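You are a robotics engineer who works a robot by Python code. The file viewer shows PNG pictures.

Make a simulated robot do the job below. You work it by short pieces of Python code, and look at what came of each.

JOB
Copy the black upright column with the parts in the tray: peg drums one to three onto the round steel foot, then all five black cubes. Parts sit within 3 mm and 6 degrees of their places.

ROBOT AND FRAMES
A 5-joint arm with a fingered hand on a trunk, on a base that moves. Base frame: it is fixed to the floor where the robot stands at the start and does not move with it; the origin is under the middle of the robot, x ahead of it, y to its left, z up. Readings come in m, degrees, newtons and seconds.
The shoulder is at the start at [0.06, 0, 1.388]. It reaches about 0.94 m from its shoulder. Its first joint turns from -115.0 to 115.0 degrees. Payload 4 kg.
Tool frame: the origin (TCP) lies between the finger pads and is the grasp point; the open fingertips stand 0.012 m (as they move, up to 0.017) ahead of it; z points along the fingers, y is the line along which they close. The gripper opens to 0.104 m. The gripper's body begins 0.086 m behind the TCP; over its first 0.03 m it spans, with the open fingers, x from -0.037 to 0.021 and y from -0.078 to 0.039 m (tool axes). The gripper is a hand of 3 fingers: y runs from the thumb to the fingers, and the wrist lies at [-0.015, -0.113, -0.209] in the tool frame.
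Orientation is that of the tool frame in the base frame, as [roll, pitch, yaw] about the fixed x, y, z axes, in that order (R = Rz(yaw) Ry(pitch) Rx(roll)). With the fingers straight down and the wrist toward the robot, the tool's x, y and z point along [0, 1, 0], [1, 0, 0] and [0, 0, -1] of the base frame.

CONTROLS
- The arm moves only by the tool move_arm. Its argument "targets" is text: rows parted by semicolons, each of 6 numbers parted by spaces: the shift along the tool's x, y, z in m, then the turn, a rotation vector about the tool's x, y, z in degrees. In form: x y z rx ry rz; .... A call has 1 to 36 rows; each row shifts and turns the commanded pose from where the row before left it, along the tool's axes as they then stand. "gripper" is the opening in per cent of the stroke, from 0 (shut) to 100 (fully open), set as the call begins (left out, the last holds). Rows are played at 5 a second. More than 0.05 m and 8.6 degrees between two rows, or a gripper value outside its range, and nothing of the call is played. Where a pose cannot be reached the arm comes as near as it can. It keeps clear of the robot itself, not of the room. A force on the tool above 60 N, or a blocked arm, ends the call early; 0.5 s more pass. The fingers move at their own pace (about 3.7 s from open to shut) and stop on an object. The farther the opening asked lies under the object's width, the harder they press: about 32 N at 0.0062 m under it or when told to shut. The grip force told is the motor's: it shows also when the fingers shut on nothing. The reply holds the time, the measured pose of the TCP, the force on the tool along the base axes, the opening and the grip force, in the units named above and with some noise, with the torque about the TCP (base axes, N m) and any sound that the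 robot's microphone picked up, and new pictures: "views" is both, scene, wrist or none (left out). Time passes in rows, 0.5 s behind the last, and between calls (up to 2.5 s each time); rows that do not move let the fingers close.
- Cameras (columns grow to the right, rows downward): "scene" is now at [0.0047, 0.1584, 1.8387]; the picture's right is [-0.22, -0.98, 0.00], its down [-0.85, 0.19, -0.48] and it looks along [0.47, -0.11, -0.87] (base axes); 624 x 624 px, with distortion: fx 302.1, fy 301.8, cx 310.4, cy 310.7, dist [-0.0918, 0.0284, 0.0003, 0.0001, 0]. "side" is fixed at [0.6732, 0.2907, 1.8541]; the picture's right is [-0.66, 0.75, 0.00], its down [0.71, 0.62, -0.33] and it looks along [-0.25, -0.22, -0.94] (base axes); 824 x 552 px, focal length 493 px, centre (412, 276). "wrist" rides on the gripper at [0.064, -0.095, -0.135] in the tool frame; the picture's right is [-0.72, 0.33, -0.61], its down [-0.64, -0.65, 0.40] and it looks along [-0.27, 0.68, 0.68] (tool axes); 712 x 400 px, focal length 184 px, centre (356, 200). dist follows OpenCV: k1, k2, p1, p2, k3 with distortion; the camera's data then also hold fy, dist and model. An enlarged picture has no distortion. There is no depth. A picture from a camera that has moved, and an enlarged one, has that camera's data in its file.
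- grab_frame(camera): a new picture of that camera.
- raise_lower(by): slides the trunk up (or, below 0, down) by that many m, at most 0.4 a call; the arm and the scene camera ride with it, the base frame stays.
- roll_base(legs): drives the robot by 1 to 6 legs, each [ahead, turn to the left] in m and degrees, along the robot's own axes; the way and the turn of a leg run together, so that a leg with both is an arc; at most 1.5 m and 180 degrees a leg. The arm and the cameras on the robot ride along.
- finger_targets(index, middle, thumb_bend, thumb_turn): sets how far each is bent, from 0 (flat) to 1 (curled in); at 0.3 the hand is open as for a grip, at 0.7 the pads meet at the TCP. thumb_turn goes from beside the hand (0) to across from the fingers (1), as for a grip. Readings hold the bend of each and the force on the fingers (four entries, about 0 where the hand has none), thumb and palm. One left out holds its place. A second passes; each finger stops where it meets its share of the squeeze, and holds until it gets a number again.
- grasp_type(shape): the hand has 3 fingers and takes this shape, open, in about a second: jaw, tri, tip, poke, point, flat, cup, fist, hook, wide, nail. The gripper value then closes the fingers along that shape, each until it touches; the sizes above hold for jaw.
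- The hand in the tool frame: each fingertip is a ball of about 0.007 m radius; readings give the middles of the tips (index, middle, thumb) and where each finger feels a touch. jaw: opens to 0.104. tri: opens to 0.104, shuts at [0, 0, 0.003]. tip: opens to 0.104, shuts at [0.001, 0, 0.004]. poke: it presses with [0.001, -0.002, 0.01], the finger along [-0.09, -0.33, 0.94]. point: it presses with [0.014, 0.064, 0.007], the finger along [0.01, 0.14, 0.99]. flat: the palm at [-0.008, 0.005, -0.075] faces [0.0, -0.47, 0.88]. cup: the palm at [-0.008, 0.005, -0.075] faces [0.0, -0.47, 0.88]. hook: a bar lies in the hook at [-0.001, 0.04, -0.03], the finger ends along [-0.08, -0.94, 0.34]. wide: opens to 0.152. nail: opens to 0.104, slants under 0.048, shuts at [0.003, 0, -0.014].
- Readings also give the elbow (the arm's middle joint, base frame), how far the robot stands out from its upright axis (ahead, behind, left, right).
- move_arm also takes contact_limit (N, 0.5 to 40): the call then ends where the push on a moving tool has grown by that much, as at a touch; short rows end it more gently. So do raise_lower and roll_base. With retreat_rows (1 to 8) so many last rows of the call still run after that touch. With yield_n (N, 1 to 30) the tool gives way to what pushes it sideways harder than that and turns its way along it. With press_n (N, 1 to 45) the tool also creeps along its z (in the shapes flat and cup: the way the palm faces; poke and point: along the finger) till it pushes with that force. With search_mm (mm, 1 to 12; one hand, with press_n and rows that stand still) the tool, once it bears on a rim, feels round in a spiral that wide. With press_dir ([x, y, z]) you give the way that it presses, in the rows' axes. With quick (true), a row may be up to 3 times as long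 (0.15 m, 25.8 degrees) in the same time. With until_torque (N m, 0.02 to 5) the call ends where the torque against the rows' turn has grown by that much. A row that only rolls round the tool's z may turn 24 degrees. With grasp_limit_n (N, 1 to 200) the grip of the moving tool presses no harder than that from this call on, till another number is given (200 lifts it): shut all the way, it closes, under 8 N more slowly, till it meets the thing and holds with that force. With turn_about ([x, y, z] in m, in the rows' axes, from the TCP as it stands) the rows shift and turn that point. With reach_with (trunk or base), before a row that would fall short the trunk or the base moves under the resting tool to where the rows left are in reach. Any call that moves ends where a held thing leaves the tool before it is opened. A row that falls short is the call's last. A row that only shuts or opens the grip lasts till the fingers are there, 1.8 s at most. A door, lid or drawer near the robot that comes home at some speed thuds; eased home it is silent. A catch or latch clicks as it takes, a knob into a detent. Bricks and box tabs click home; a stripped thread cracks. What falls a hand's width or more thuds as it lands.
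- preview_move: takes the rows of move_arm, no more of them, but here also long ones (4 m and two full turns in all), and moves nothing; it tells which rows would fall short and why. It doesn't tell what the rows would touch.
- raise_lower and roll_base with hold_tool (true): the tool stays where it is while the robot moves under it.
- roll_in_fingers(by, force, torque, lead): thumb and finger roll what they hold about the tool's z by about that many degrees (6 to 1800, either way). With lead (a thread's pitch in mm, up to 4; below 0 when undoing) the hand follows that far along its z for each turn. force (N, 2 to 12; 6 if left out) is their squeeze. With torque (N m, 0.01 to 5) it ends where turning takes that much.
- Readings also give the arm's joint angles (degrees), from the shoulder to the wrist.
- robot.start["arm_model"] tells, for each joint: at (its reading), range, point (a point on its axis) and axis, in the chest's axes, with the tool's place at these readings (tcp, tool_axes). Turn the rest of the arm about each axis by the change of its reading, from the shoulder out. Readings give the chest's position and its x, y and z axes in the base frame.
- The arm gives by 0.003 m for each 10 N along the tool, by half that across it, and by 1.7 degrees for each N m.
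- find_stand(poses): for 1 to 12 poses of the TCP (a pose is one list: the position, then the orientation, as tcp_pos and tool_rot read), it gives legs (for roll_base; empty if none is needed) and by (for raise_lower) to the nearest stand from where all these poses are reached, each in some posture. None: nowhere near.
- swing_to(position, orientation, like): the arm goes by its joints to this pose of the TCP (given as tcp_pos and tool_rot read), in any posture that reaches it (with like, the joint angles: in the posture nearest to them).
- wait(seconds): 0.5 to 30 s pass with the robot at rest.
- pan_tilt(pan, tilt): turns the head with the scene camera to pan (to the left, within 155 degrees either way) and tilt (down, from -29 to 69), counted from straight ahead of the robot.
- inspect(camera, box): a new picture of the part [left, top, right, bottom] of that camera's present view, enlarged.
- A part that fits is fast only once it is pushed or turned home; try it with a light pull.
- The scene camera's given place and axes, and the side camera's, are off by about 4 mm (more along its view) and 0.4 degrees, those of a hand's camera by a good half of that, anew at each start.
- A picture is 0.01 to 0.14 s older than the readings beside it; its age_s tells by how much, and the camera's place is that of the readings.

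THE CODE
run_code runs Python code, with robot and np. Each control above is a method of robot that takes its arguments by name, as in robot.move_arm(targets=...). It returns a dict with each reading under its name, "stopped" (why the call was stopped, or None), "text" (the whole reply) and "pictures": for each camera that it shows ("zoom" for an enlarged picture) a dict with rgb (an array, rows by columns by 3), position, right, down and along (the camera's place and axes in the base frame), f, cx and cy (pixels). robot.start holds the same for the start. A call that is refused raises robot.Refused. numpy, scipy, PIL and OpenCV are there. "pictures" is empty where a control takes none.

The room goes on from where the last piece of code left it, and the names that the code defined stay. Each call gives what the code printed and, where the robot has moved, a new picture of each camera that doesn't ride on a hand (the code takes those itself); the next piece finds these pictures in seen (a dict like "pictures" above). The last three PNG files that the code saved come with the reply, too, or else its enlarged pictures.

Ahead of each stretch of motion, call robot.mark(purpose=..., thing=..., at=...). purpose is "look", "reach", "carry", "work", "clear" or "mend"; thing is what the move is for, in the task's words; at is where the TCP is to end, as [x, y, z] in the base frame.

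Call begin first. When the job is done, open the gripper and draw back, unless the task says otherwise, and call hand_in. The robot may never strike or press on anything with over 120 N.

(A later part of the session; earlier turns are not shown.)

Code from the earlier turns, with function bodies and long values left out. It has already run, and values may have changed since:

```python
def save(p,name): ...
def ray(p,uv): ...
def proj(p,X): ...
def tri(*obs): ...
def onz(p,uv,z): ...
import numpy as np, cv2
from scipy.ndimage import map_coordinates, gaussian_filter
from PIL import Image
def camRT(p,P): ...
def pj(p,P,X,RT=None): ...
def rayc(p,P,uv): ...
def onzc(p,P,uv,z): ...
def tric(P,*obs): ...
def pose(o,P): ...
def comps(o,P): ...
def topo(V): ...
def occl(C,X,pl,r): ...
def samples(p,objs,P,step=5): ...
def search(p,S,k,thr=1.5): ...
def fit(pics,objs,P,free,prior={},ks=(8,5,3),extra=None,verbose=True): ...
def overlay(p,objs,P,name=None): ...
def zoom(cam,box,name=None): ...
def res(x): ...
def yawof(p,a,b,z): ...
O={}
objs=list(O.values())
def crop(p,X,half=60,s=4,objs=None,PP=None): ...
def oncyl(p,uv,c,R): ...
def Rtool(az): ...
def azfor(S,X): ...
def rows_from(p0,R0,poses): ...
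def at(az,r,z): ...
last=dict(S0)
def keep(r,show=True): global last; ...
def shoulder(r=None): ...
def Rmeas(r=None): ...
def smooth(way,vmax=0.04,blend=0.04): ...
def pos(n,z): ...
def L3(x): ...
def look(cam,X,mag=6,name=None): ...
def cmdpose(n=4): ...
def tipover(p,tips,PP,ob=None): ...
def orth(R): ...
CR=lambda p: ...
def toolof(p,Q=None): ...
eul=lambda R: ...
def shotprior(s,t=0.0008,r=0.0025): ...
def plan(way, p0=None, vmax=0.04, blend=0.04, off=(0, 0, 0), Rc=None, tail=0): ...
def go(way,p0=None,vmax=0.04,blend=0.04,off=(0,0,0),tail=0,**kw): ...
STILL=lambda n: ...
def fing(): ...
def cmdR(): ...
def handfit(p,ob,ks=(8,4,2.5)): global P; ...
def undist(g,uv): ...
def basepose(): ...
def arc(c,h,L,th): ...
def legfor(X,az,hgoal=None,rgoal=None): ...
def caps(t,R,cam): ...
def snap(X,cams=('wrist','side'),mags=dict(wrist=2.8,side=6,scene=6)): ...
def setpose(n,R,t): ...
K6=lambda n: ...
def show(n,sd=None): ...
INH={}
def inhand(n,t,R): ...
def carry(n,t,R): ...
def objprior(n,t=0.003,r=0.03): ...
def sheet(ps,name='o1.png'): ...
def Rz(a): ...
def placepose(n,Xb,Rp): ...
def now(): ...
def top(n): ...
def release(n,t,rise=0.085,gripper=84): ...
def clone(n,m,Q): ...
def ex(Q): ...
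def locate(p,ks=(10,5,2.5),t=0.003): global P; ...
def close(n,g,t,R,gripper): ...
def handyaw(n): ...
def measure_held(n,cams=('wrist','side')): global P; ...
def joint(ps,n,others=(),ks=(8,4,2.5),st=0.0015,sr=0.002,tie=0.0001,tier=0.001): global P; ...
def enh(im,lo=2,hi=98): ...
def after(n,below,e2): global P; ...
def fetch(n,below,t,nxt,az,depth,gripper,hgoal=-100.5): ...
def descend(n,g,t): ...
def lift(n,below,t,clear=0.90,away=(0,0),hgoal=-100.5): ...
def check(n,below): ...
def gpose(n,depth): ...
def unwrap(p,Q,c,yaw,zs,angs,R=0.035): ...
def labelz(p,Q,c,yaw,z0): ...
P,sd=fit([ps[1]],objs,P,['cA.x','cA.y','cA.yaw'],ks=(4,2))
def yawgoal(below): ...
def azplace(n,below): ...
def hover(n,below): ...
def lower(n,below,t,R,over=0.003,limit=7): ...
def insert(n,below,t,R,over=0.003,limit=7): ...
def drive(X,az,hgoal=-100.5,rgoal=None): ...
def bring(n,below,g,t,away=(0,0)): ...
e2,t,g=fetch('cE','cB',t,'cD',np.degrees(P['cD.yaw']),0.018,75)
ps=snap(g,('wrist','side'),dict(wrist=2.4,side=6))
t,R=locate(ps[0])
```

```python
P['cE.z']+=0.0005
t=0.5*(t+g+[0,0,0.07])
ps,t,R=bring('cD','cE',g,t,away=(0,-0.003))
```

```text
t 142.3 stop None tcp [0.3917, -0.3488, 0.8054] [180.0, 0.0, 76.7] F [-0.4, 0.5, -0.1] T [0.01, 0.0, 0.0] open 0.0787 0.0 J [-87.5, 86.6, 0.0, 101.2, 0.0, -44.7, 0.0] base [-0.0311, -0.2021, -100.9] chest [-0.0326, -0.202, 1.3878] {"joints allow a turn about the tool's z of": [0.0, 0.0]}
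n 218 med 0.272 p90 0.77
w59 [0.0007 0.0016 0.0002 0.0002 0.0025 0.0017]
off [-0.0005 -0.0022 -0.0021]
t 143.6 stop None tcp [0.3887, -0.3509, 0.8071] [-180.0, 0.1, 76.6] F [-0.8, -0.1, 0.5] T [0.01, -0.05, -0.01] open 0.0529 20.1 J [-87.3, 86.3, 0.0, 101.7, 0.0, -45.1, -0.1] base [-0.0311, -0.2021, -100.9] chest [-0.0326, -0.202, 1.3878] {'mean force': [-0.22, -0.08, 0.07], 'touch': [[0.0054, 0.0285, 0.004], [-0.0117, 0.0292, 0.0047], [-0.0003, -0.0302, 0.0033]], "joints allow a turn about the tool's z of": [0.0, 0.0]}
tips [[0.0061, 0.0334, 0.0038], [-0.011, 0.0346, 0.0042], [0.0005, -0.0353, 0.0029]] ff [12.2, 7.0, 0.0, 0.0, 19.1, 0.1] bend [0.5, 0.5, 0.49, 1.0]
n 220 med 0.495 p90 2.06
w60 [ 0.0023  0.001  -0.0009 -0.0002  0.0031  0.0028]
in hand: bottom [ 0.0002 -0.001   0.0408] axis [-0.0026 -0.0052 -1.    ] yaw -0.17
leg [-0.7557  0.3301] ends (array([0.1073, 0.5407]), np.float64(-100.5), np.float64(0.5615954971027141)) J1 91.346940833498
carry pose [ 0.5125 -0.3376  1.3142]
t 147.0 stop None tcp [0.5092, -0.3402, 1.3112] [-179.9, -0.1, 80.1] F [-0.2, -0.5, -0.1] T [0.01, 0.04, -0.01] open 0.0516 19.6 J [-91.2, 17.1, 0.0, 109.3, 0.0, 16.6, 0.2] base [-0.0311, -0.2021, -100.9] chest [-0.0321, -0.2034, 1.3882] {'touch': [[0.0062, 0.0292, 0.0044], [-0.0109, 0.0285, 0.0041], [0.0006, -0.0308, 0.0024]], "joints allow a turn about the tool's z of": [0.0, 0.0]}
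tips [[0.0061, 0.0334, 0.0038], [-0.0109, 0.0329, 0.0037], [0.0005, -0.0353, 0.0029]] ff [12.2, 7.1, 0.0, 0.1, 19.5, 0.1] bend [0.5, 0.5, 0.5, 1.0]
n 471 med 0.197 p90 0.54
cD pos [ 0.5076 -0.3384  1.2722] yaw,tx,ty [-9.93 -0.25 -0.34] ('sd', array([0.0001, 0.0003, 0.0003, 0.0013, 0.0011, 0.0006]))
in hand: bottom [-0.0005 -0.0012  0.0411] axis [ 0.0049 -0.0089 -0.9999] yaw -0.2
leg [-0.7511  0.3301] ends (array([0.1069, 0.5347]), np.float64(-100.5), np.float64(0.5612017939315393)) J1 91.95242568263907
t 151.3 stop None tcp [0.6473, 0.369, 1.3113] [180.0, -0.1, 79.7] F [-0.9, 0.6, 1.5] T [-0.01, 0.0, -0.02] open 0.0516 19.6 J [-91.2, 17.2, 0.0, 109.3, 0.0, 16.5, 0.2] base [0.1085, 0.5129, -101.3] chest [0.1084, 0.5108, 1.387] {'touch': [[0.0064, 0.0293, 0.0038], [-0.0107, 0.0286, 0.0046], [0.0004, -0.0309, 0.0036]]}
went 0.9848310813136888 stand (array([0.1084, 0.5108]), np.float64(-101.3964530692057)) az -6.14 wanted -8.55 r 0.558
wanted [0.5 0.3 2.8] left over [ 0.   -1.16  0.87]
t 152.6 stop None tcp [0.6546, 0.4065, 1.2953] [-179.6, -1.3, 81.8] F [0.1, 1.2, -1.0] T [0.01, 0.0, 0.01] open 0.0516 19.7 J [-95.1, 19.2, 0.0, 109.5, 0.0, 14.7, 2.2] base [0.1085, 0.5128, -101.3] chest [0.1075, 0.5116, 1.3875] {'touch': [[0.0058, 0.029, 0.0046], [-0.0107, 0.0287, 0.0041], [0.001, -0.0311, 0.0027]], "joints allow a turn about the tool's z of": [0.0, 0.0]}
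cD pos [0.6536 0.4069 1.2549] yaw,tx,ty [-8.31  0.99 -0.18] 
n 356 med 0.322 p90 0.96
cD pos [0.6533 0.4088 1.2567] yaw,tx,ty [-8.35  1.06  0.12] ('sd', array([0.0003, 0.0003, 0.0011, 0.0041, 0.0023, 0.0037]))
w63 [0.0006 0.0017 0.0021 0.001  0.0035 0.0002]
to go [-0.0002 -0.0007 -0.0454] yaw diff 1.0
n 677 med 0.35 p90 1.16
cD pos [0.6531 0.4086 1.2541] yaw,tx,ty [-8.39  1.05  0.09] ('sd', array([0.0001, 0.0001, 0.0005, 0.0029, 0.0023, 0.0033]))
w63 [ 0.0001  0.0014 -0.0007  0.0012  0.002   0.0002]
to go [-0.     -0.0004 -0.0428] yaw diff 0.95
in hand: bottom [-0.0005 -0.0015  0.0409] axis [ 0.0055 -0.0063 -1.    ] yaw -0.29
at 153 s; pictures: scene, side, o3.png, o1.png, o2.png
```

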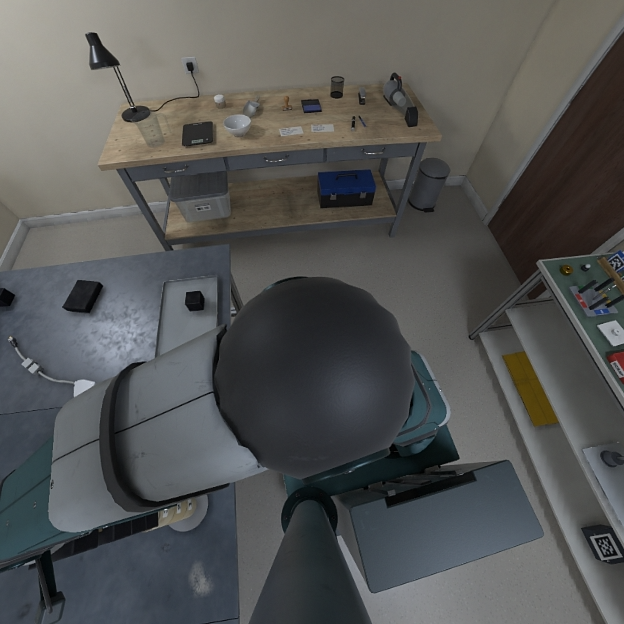

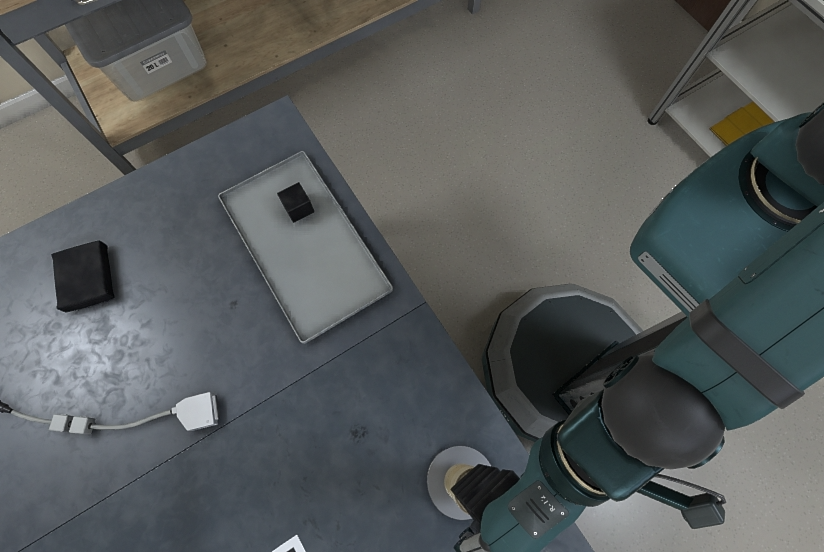

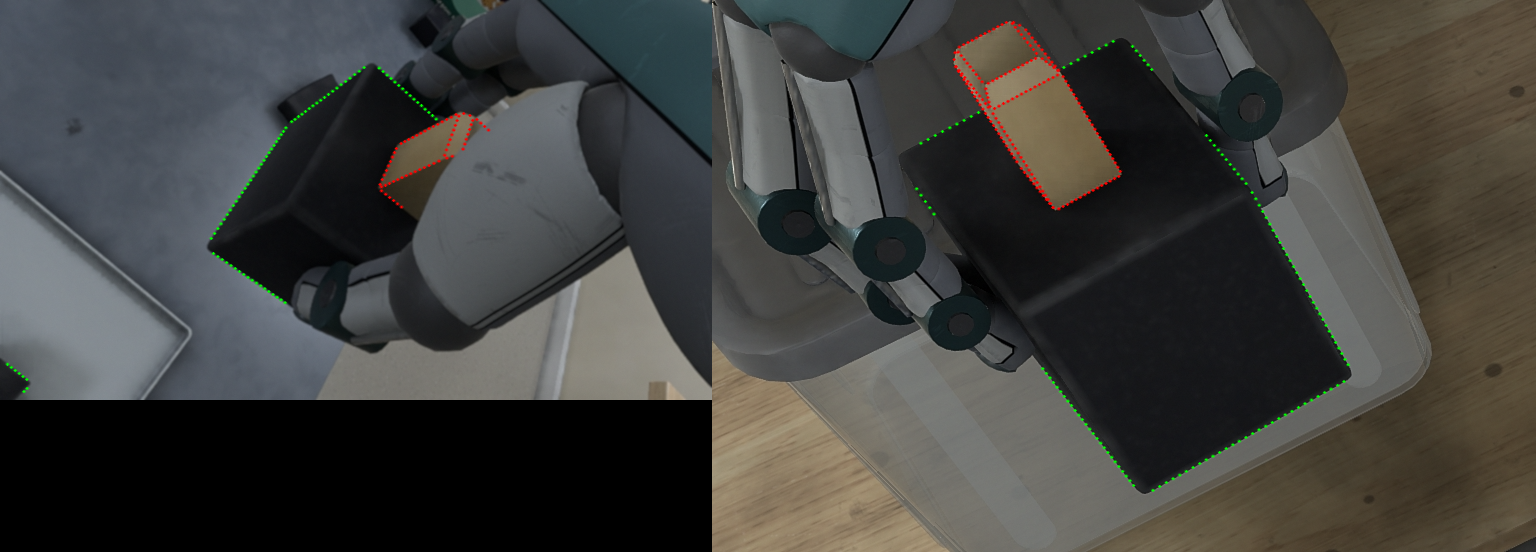

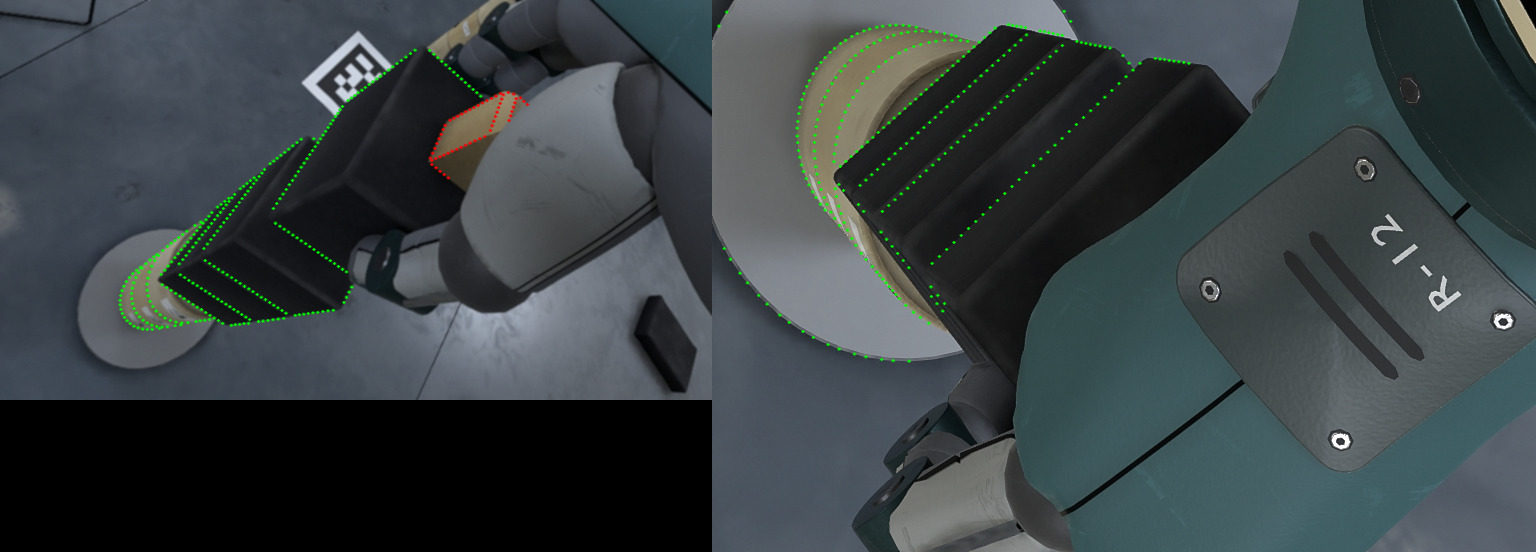

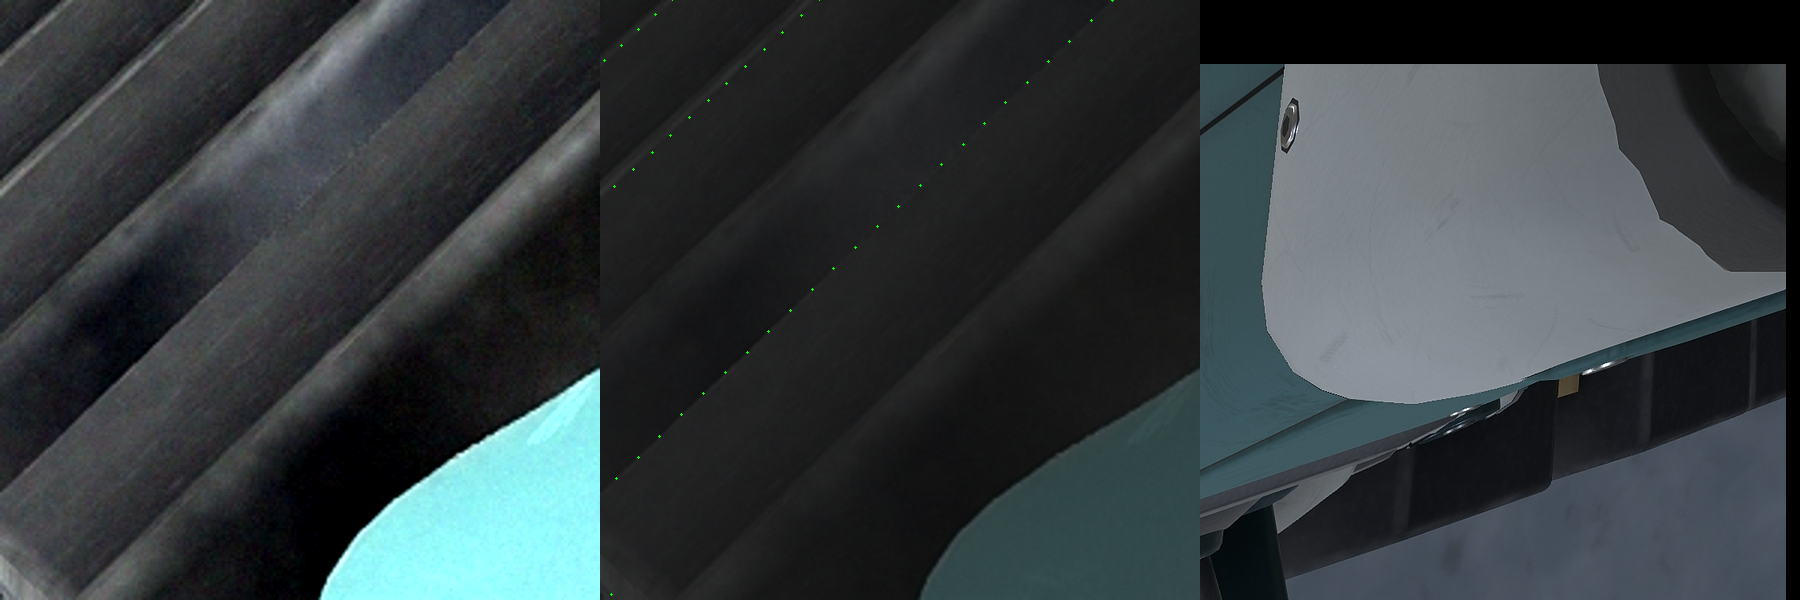

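```python
ps,t,R=insert('cD','cE',t-[0,0.0002,0],R)
```

```text
turn [-0.  0.  0.] left [-0.25 -1.02  0.79] shift [-0.     -0.0002 -0.0428]
t 155.8 stop stopped in row 11: the force on the tool changed by as much as was asked; the commanded pose now lies on the row's line, as far along as the tool got tcp [0.6542, 0.4057, 1.2511] [-179.7, -1.3, 81.9] F [-0.6, 0.6, 2.7] T [-0.01, -0.03, 0.04] open 0.0512 19.3 J [-95.0, 23.5, 0.0, 111.3, 0.0, 8.5, 2.2] base [0.1085, 0.5128, -101.3] chest [0.1071, 0.5117, 1.3875] {'touch': [[0.006, 0.0292, 0.0043], [-0.0109, 0.0292, 0.0032], [0.0003, -0.0305, 0.0029]], "joints allow a turn about the tool's z of": [0.0, 0.0], 'stopped in row 11': "the force on the tool changed by as much as was asked; the commanded pose now lies on the row's line, as far along as the tool got"}
tips [[0.0061, 0.0334, 0.0038], [-0.0109, 0.0329, 0.0037], [0.0005, -0.0353, 0.0029]] ff [12.3, 7.3, 0.0, 0.1, 19.7, 0.1] bend [0.5, 0.5, 0.5, 1.0]
hand above seat by 0.0006 -0.0011
n 683 med 0.457 p90 1.32
cD pos [0.6538 0.4072 1.2107] yaw,tx,ty [-8.68  0.44  0.4 ] ('sd', array([0.0001, 0.0001, 0.0006, 0.0028, 0.0032, 0.0031]))
w64 [ 0.0002 -0.0008 -0.0005  0.0022  0.0032 -0.0004]
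in hand: bottom [-0.001  -0.0013  0.0412] axis [ 0.0177 -0.0026 -0.9998] yaw -0.54
to go [-0.0007  0.001   0.0006]
at 156 s; pictures: scene, side, o1.png, o2.png
```

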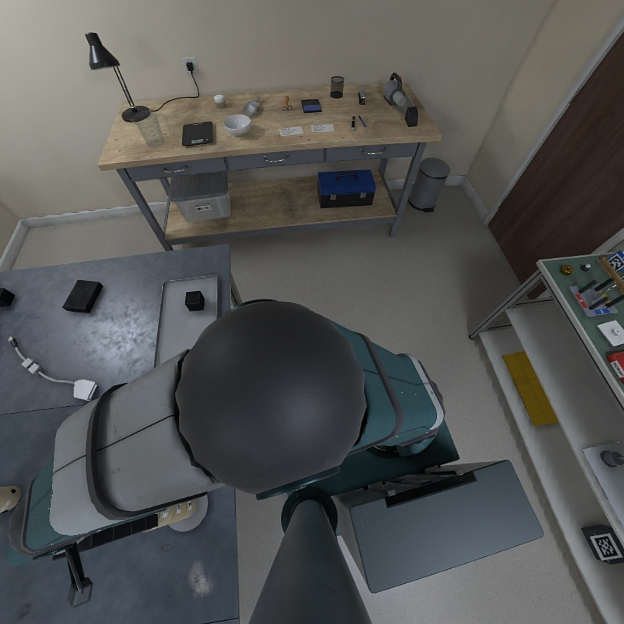

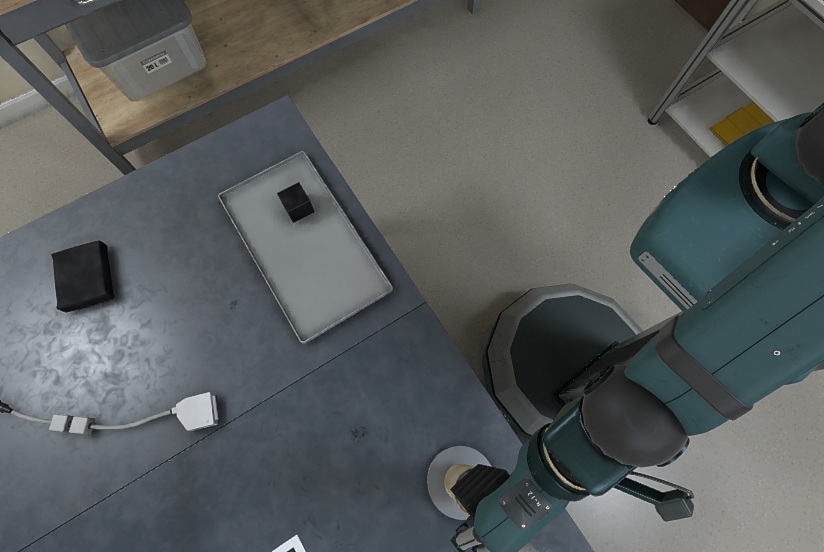

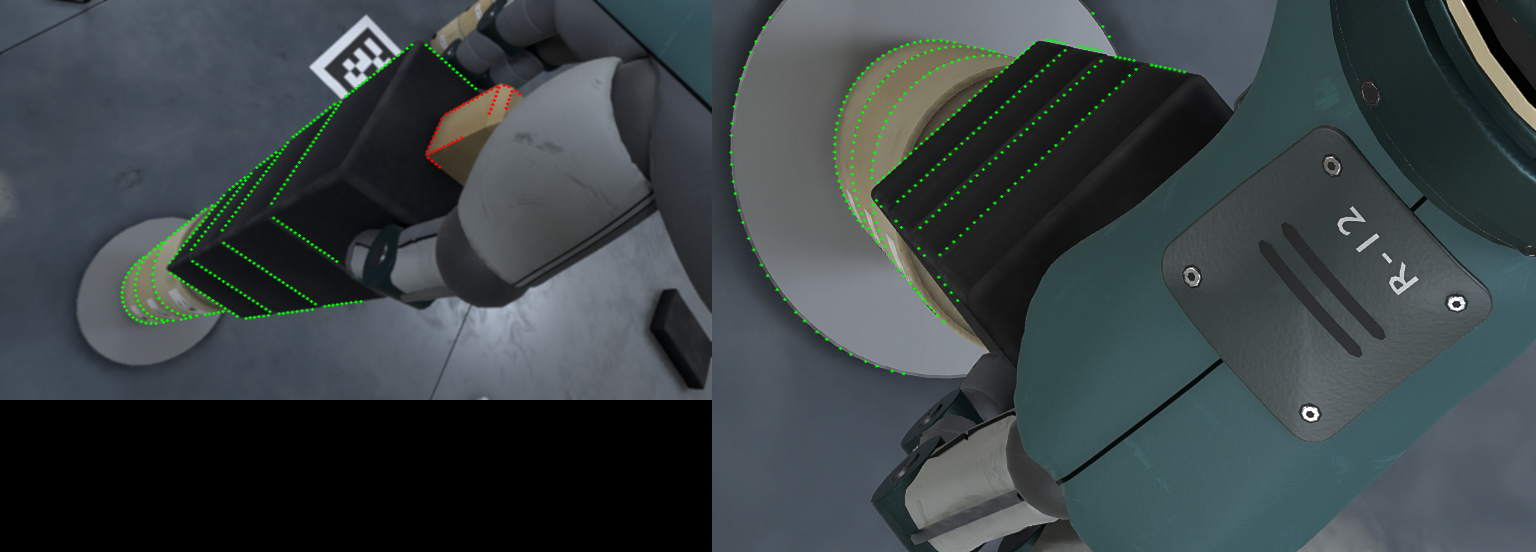

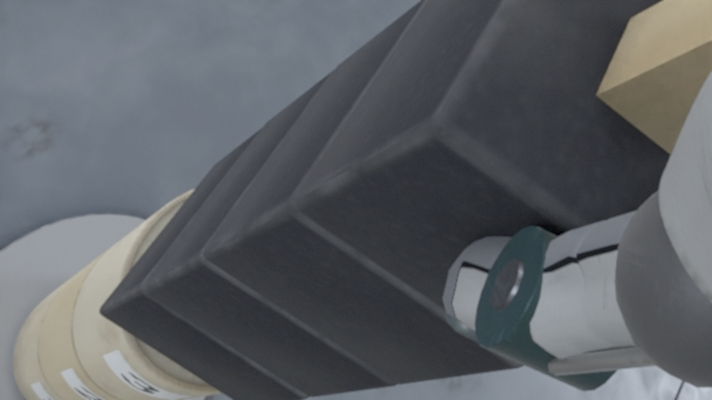

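```python
pv=robot.preview_move(targets=plan([t+[0,0,0.085]],p0=t,vmax=0.03,off=None));print(pv['text'])
assert pv['text'].startswith('every')
e2,t,g=fetch('cD','cE',t,'cC',np.degrees(P['cC.yaw']),0.018,75)
go([g+[0,0,0.11],g+[0,0,0.07]],p0=t,vmax=0.045)
f1=after('cD','cE',e2)
ps=snap(g,('wrist','side'),dict(wrist=2.4,side=6))
show('cC');P,sd=fit([ps[1]],objs,P,['cC.x','cC.y','cC.yaw'],ks=(4,2));show('cC')
t,R=locate(ps[0]);print('off',R.T@(g-t));sheet(ps)
```

```text
every row is in reach
fingertips at the last pose, as now bent (base frame): [[0.687, 0.408, 1.332], [0.685, 0.391, 1.331], [0.619, 0.412, 1.333]]
t 158.4 stop None tcp [0.6532, 0.4051, 1.3346] [-179.6, -1.3, 81.8] F [0.4, -0.2, -0.3] T [-0.01, -0.04, 0.05] open 0.0799 0.2 J [-95.0, 15.7, 0.0, 107.1, 0.0, 20.6, 2.3] base [0.1085, 0.5128, -101.3] chest [0.1073, 0.5116, 1.3875] {"joints allow a turn about the tool's z of": [0.0, 0.0]}
leg [0.6239 0.8908] ends (array([-0.0112, -0.1009]), np.float64(-100.5), np.float64(0.47357632907635205)) J1 82.8096040697352
t 162.1 stop None tcp [0.5414, -0.1747, 1.3345] [-179.6, -1.4, 82.8] F [-0.1, -0.6, 0.3] T [0.02, 0.0, -0.03] open 0.0799 0.1 J [-95.0, 15.8, 0.0, 107.0, 0.0, 20.5, 2.2] base [-0.0082, -0.0796, -100.3] chest [-0.005, -0.0818, 1.3881] {}
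went 0.9837641620972961 stand (array([-0.005 , -0.0818]), np.float64(-100.22438715739541)) az -20.13 wanted -17.69 r 0.473
t 165.2 stop None tcp [0.4344, -0.2884, 0.8767] [180.0, 0.0, 69.9] F [0.1, 0.8, 0.2] T [-0.03, 0.01, -0.01] open 0.0799 0.1 J [-80.1, 74.6, 0.0, 107.6, 0.0, -39.1, 0.1] base [-0.0082, -0.0795, -100.3] chest [-0.005, -0.0813, 1.3881] {"joints allow a turn about the tool's z of": [0.0, 0.0]}
n 622 med 0.25 p90 1.03
cD pos [0.6533 0.4083 1.2113] yaw,tx,ty [-8.58  0.    0.  ] 
n 1021 med 0.271 p90 1.13
free fit: off seat [ 0.0002 -0.0001  0.001 ] sd z 0.0004 yaw,tilt [-8.52 -0.01  0.09]
cC pos [ 0.4337 -0.2885  0.7663] yaw,tx,ty [-17.69   0.     0.  ] 
n 130 med 0.009 p90 0.25
cC pos [ 0.4338 -0.2884  0.7663] yaw,tx,ty [-17.77   0.     0.  ] 
n 86 med 0.007 p90 0.13
w67 [-0.0001  0.0003  0.0001 -0.0002  0.0002  0.0003]
off [-0.0012 -0.001   0.0706]
at 165 s; pictures: scene, side, o2.png, o1.png
```

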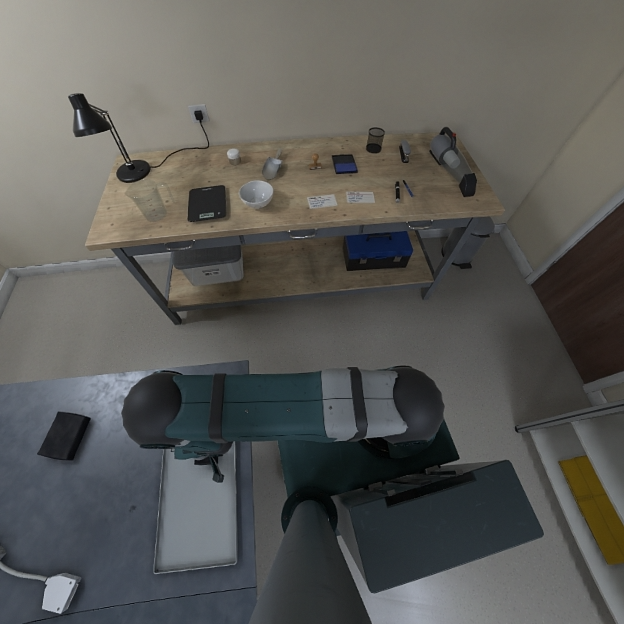

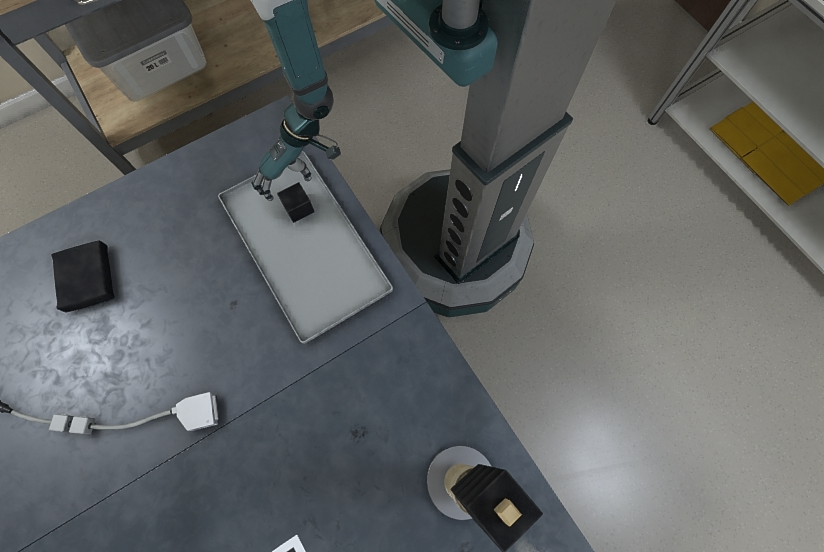

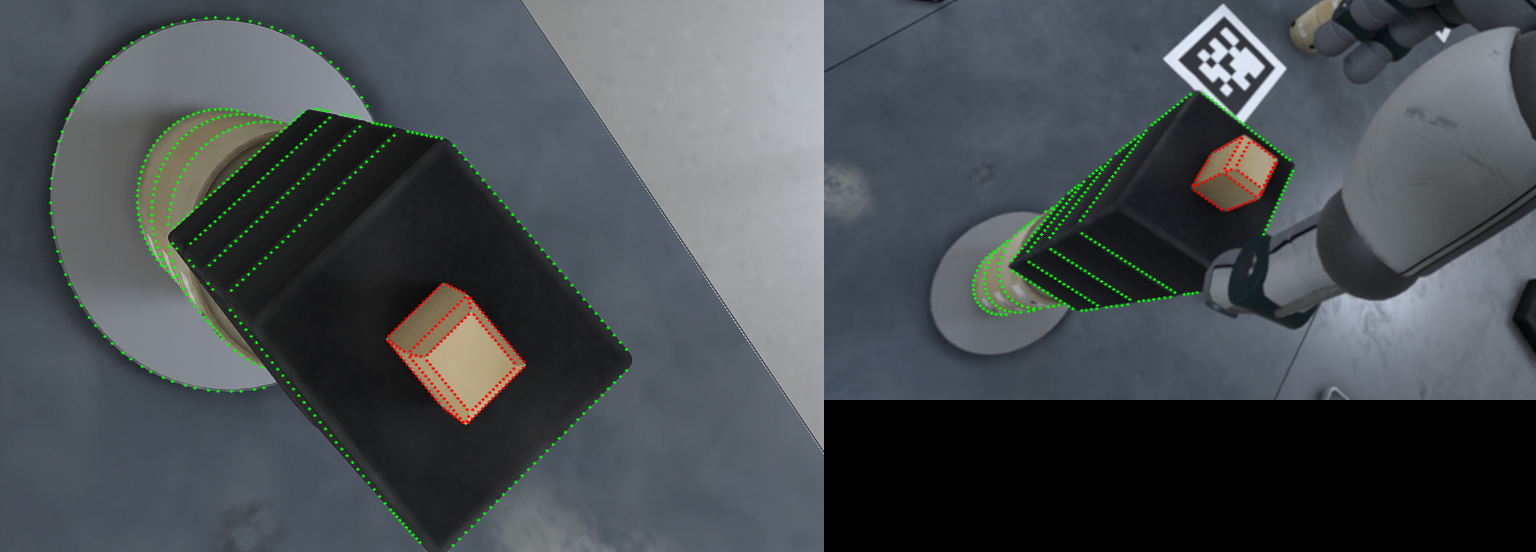

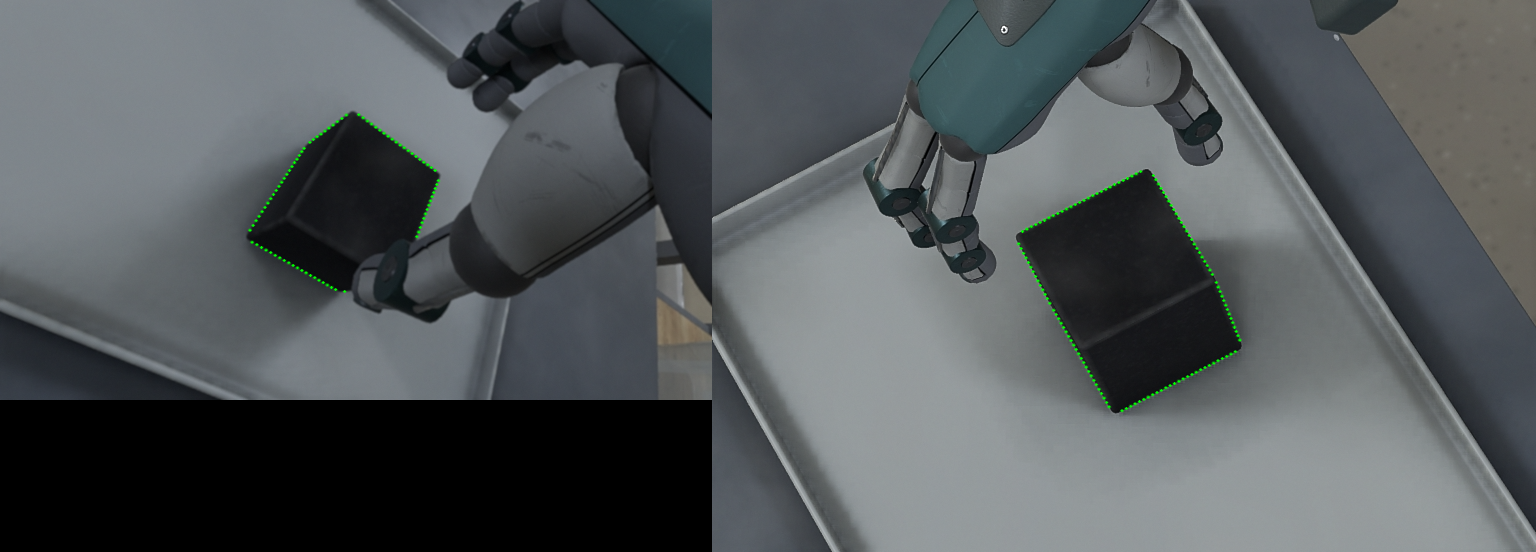

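```python
n,below='cC','cD'
P['cD.z']+=0.0003
g=gpose(n,0.018);t=0.5*(t+g+[0,0,0.07])
t,R=descend(n,g,t)
t,R=close(n,g,t,R,40)
assert last['finger_force']>12 and last['opening']>0.048
lift(n,below,t,clear=0.83)
ps,t,R=measure_held(n);sheet(ps,'o3.png')
assert P[n+'.z']>top(below)[0][2]+0.05 and abs(handyaw(n))<3.5 and INH[n][0][2,2]<-0.999
drive(top(below)[0],azplace(n,below)-0.6)
```

```text
t 166.8 stop None tcp [0.4324, -0.2889, 0.8058] [180.0, 0.0, 69.9] F [0.1, -0.2, -0.4] T [-0.01, 0.02, -0.03] open 0.0799 0.1 J [-80.0, 86.5, 0.0, 96.8, 0.0, -40.2, 0.0] base [-0.0082, -0.0795, -100.3] chest [-0.0053, -0.0811, 1.3887] {"joints allow a turn about the tool's z of": [0.0, 0.0]}
n 78 med 0.033 p90 0.27
w68 [ 0.0005  0.0016 -0.0002 -0.0003  0.0002  0.0006]
off [-0.0002  0.0017 -0.001 ]
t 168.0 stop None tcp [0.4332, -0.2889, 0.8067] [179.9, 0.0, 69.9] F [0.6, 0.7, -0.2] T [-0.02, -0.03, 0.01] open 0.0524 20.1 J [-80.0, 86.4, 0.0, 96.6, 0.0, -40.0, 0.0] base [-0.0082, -0.0795, -100.3] chest [-0.0053, -0.0812, 1.3887] {'mean force': [-0.25, -0.09, 0.29], 'touch': [[0.0063, 0.0282, 0.0039], [-0.0115, 0.0287, 0.004], [-0.0003, -0.0306, 0.0028]], "joints allow a turn about the tool's z of": [0.0, 0.0]}
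tips [[0.0061, 0.0313, 0.0043], [-0.0113, 0.0327, 0.0046], [0.0004, -0.0355, 0.0033]] ff [10.7, 6.7, 0.1, 0.1, 17.4, 0.0] bend [0.5, 0.5, 0.49, 1.0]
n 76 med 0.262 p90 0.77
w69 [ 0.0027  0.001   0.0005 -0.0005  0.0002  0.002 ]
in hand: bottom [-0.0006 -0.0019  0.0411] axis [-0.0001 -0.0023 -1.    ] yaw 2.31
leg [-0.6516 -0.2587] ends (array([0.112 , 0.5598]), np.float64(-100.5), np.float64(0.5599593445393004)) J1 89.36104502334142
carry pose [ 0.5367 -0.2302  1.3749]
t 171.9 stop None tcp [0.5365, -0.2312, 1.3774] [179.8, 0.1, 79.1] F [-0.1, -0.1, 0.1] T [0.01, 0.01, 0.0] open 0.0508 20.1 J [-89.4, 12.7, 0.0, 103.8, 0.0, 26.3, 0.0] base [-0.0082, -0.0795, -100.3] chest [-0.0053, -0.0812, 1.3887] {'touch': [[0.0059, 0.0283, 0.0038], [-0.0124, 0.0276, 0.004], [0.0009, -0.0313, 0.0036]], "joints allow a turn about the tool's z of": [0.0, 0.0]}
tips [[0.0061, 0.0313, 0.0043], [-0.0113, 0.0327, 0.0046], [0.0015, -0.0363, 0.0031]] ff [12.0, 7.8, 0.0, 0.0, 19.9, 0.0] bend [0.51, 0.5, 0.5, 1.0]
n 224 med 0.088 p90 0.32
cC pos [ 0.535  -0.2283  1.338 ] yaw,tx,ty [-10.17  -0.31  -0.01] ('sd', array([0.0001, 0.0003, 0.0002, 0.0013, 0.0037, 0.0013]))
in hand: bottom [-0.0004 -0.0022  0.0411] axis [ 0.0041  0.0001 -1.    ] yaw 0.67
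leg [-0.6383 -0.2587] ends (array([0.1096, 0.5466]), np.float64(-100.5), np.float64(0.5603202458877227)) J1 90.7255933505766
t 175.5 stop None tcp [0.647, 0.3933, 1.3756] [179.8, 0.1, 79.2] F [-0.1, 0.9, -0.9] T [0.01, 0.0, -0.02] open 0.0511 19.9 J [-89.3, 12.7, 0.0, 103.9, 0.0, 26.2, 0.0] base [0.1051, 0.5474, -100.3] chest [0.1067, 0.5443, 1.3879] {'touch': [[0.0058, 0.0282, 0.0037], [-0.0115, 0.0278, 0.004], [0.0008, -0.0319, 0.0031]]}
went 1.0116988859452893 stand (array([0.1067, 0.5443]), np.float64(-100.16032740760112)) az -9.49 wanted -9.77 r 0.563
at 176 s; pictures: scene, side, o3.png
```

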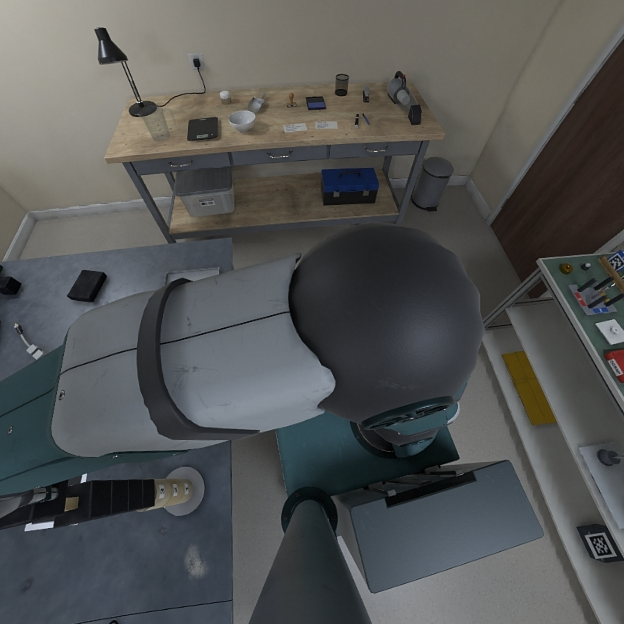

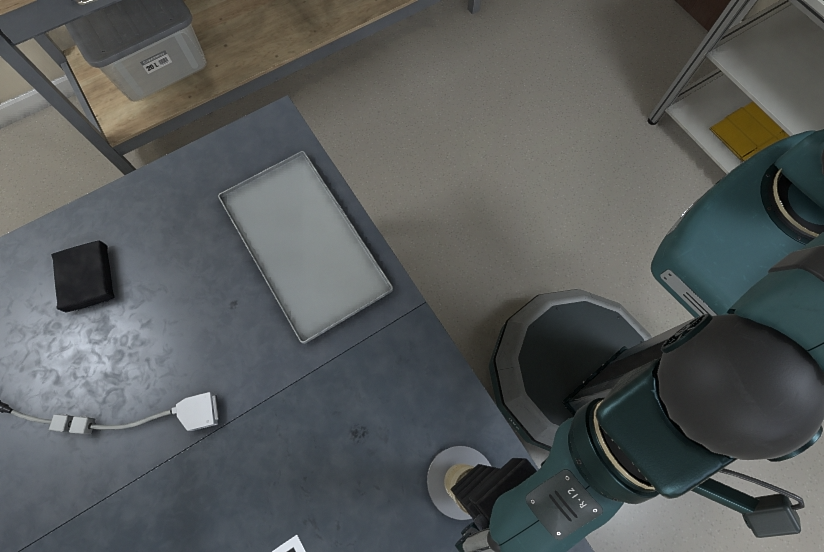

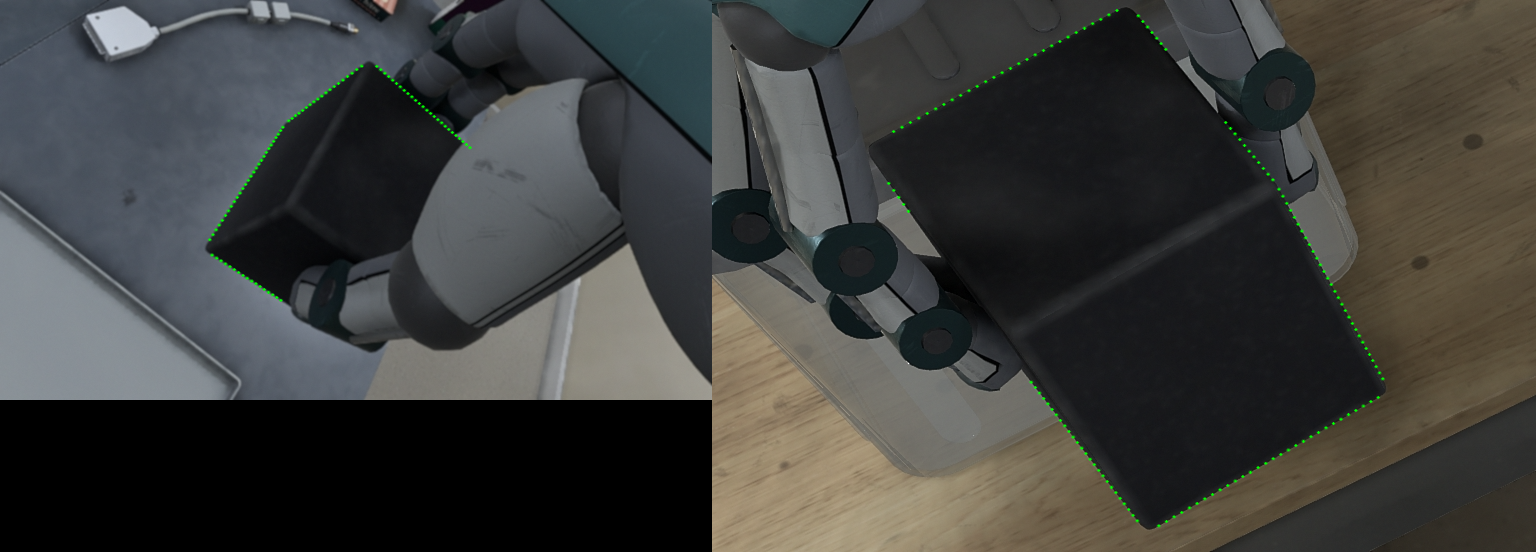

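```python
ps,t,R=hover('cC','cD')
```

```text
wanted [-0.01  0.24  0.02] left over [ 0.    0.14 -0.11]
t 176.7 stop None tcp [0.6577, 0.4097, 1.3553] [179.9, -0.1, 80.6] F [-0.3, 1.2, -0.4] T [-0.01, 0.03, -0.03] open 0.0511 20.4 J [-91.0, 15.2, 0.0, 104.3, 0.0, 23.3, 0.3] base [0.1051, 0.5472, -100.3] chest [0.1071, 0.5434, 1.3872] {'touch': [[0.006, 0.0285, 0.0037], [-0.011, 0.0284, 0.0036], [0.0012, -0.0322, 0.0031]], "joints allow a turn about the tool's z of": [0.0, 0.0]}
cC pos [0.6558 0.4092 1.3146] yaw,tx,ty [-8.76 -0.15  0.01] 
n 340 med 0.264 p90 0.84
cC pos [0.6562 0.4118 1.3181] yaw,tx,ty [-8.87  0.32  0.35] ('sd', array([0.0003, 0.0003, 0.001 , 0.0049, 0.004 , 0.0057]))
w72 [ 0.0013  0.0017  0.004   0.0017  0.0032 -0.0001]
to go [-0.0029 -0.0035 -0.0464] yaw diff -0.29
n 703 med 0.318 p90 1.11
cC pos [0.6558 0.4118 1.3184] yaw,tx,ty [-8.84  0.32  0.49] ('sd', array([0.0001, 0.0002, 0.0009, 0.0045, 0.0039, 0.0052]))
w72 [0.001  0.0017 0.0041 0.0017 0.0023 0.0001]
to go [-0.0024 -0.0035 -0.0467] yaw diff -0.26
in hand: bottom [ 0.0002 -0.0029  0.041 ] axis [-0.0013  0.0072 -1.    ] yaw 0.58
at 177 s; pictures: scene, side, o1.png, o2.png
```

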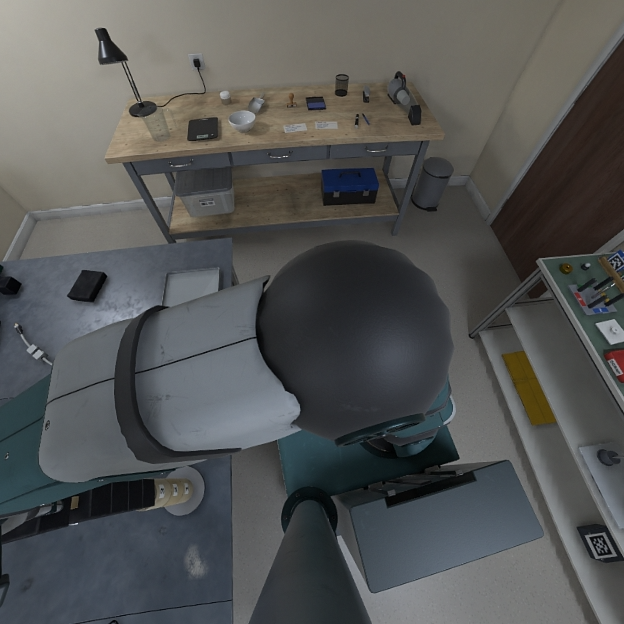

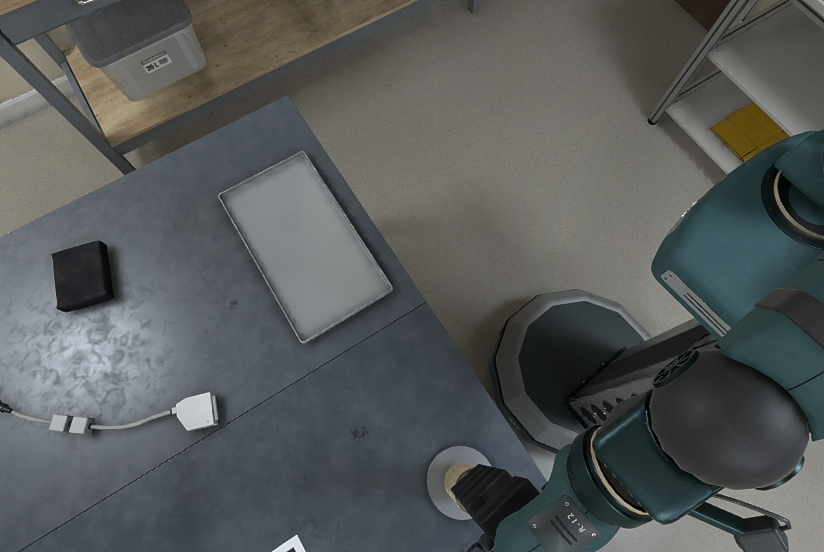

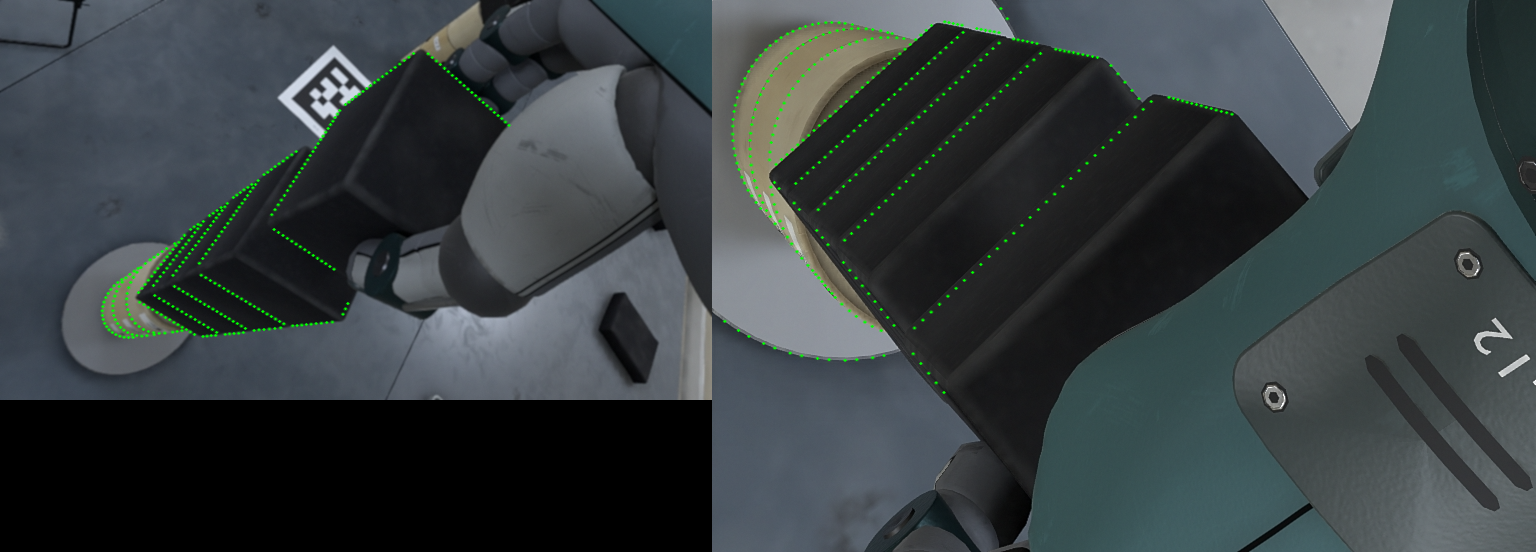

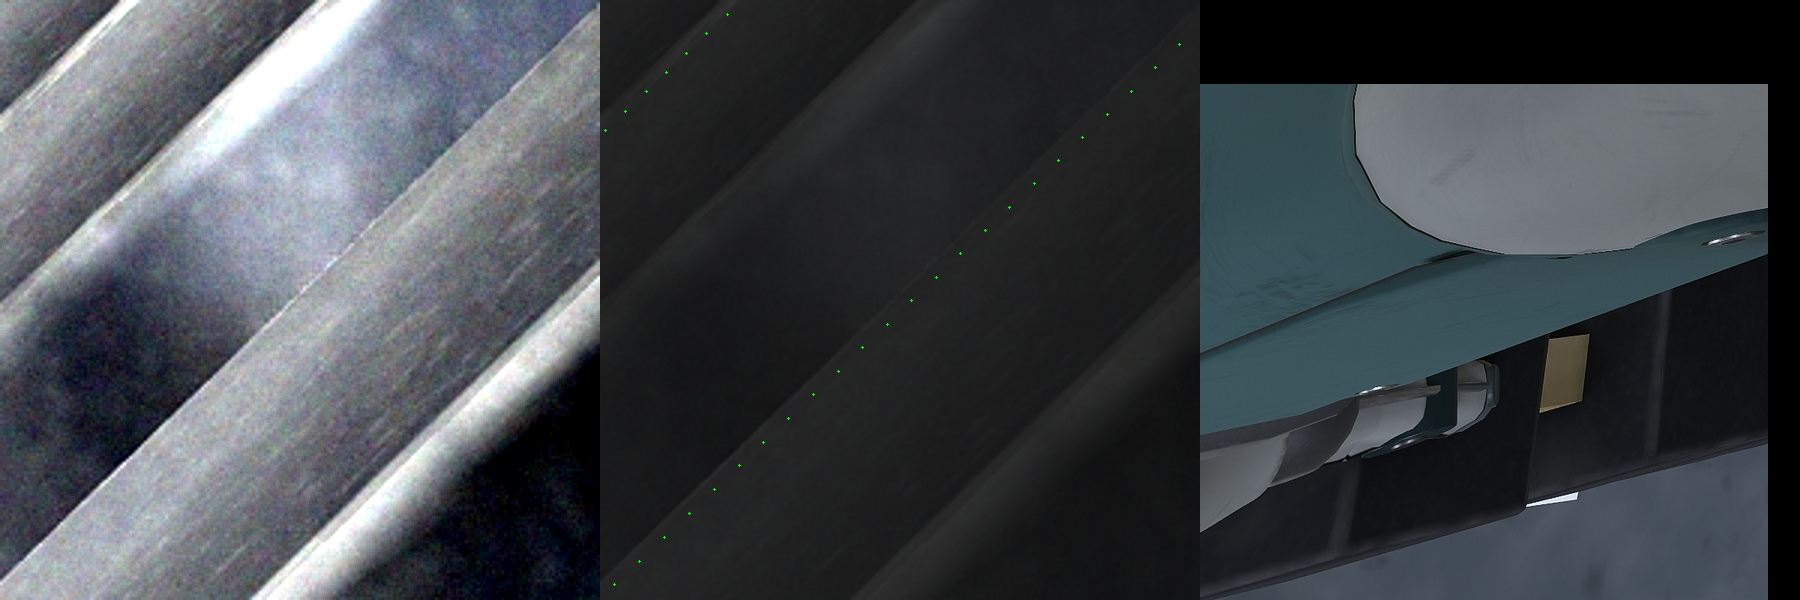

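```python
for p in ps:p['_g']=gaussian_filter(120*np.log1p(np.asarray(p['rgb'],float)/8),(1.0,1.0,0))
ps[0]['mask']=[[(150,280),(200,210),(250,185),(255,195),(215,262),(285,318),(275,323),(210,330)]]
ps[1]['skip']=('ft','d1','d2','d3','cA','cB','cE','cD');ps[1]['mask']=[[(195,325),(210,328),(250,395),(235,410)]]
sc2=look('scene',top('cD')[0]+[0,0,-0.03],3.3);sc2['shot']=ps[2]['shot']
P['cC.z']-=0.002;P['w72.t2']-=0.002
t,R=joint(ps[:2],'cC',tie=0.0003,tier=0.005,ks=(5,3.5,2.5));print('to go',(top('cD')[0]-pose(O['cC'],P)[1]).round(4))
Xc=top('cD')[0]+[0,-0.022,0.02]
Image.fromarray(np.hstack([enh(crop(ps[1],Xc,100,3)),enh(crop(ps[1],Xc,100,3,objs))])).save('o2.png');sheet(ps[:2])
Image.fromarray(overlay(sc2,objs,P)).resize((1248,1248)).save('o3.png')
```

```text
n 280 med 0.307 p90 1.01
cC pos [0.6557 0.4118 1.3142] yaw,tx,ty [-8.74  0.35  0.23] ('sd', array([0.0001, 0.0001, 0.0005, 0.0018, 0.0031, 0.0027]))
w72 [ 0.0007  0.0016 -0.0001  0.0013  0.0019  0.0009]
to go [-0.0024 -0.0035 -0.0424]
at 177 s; pictures: o2.png, o1.png, o3.png
```

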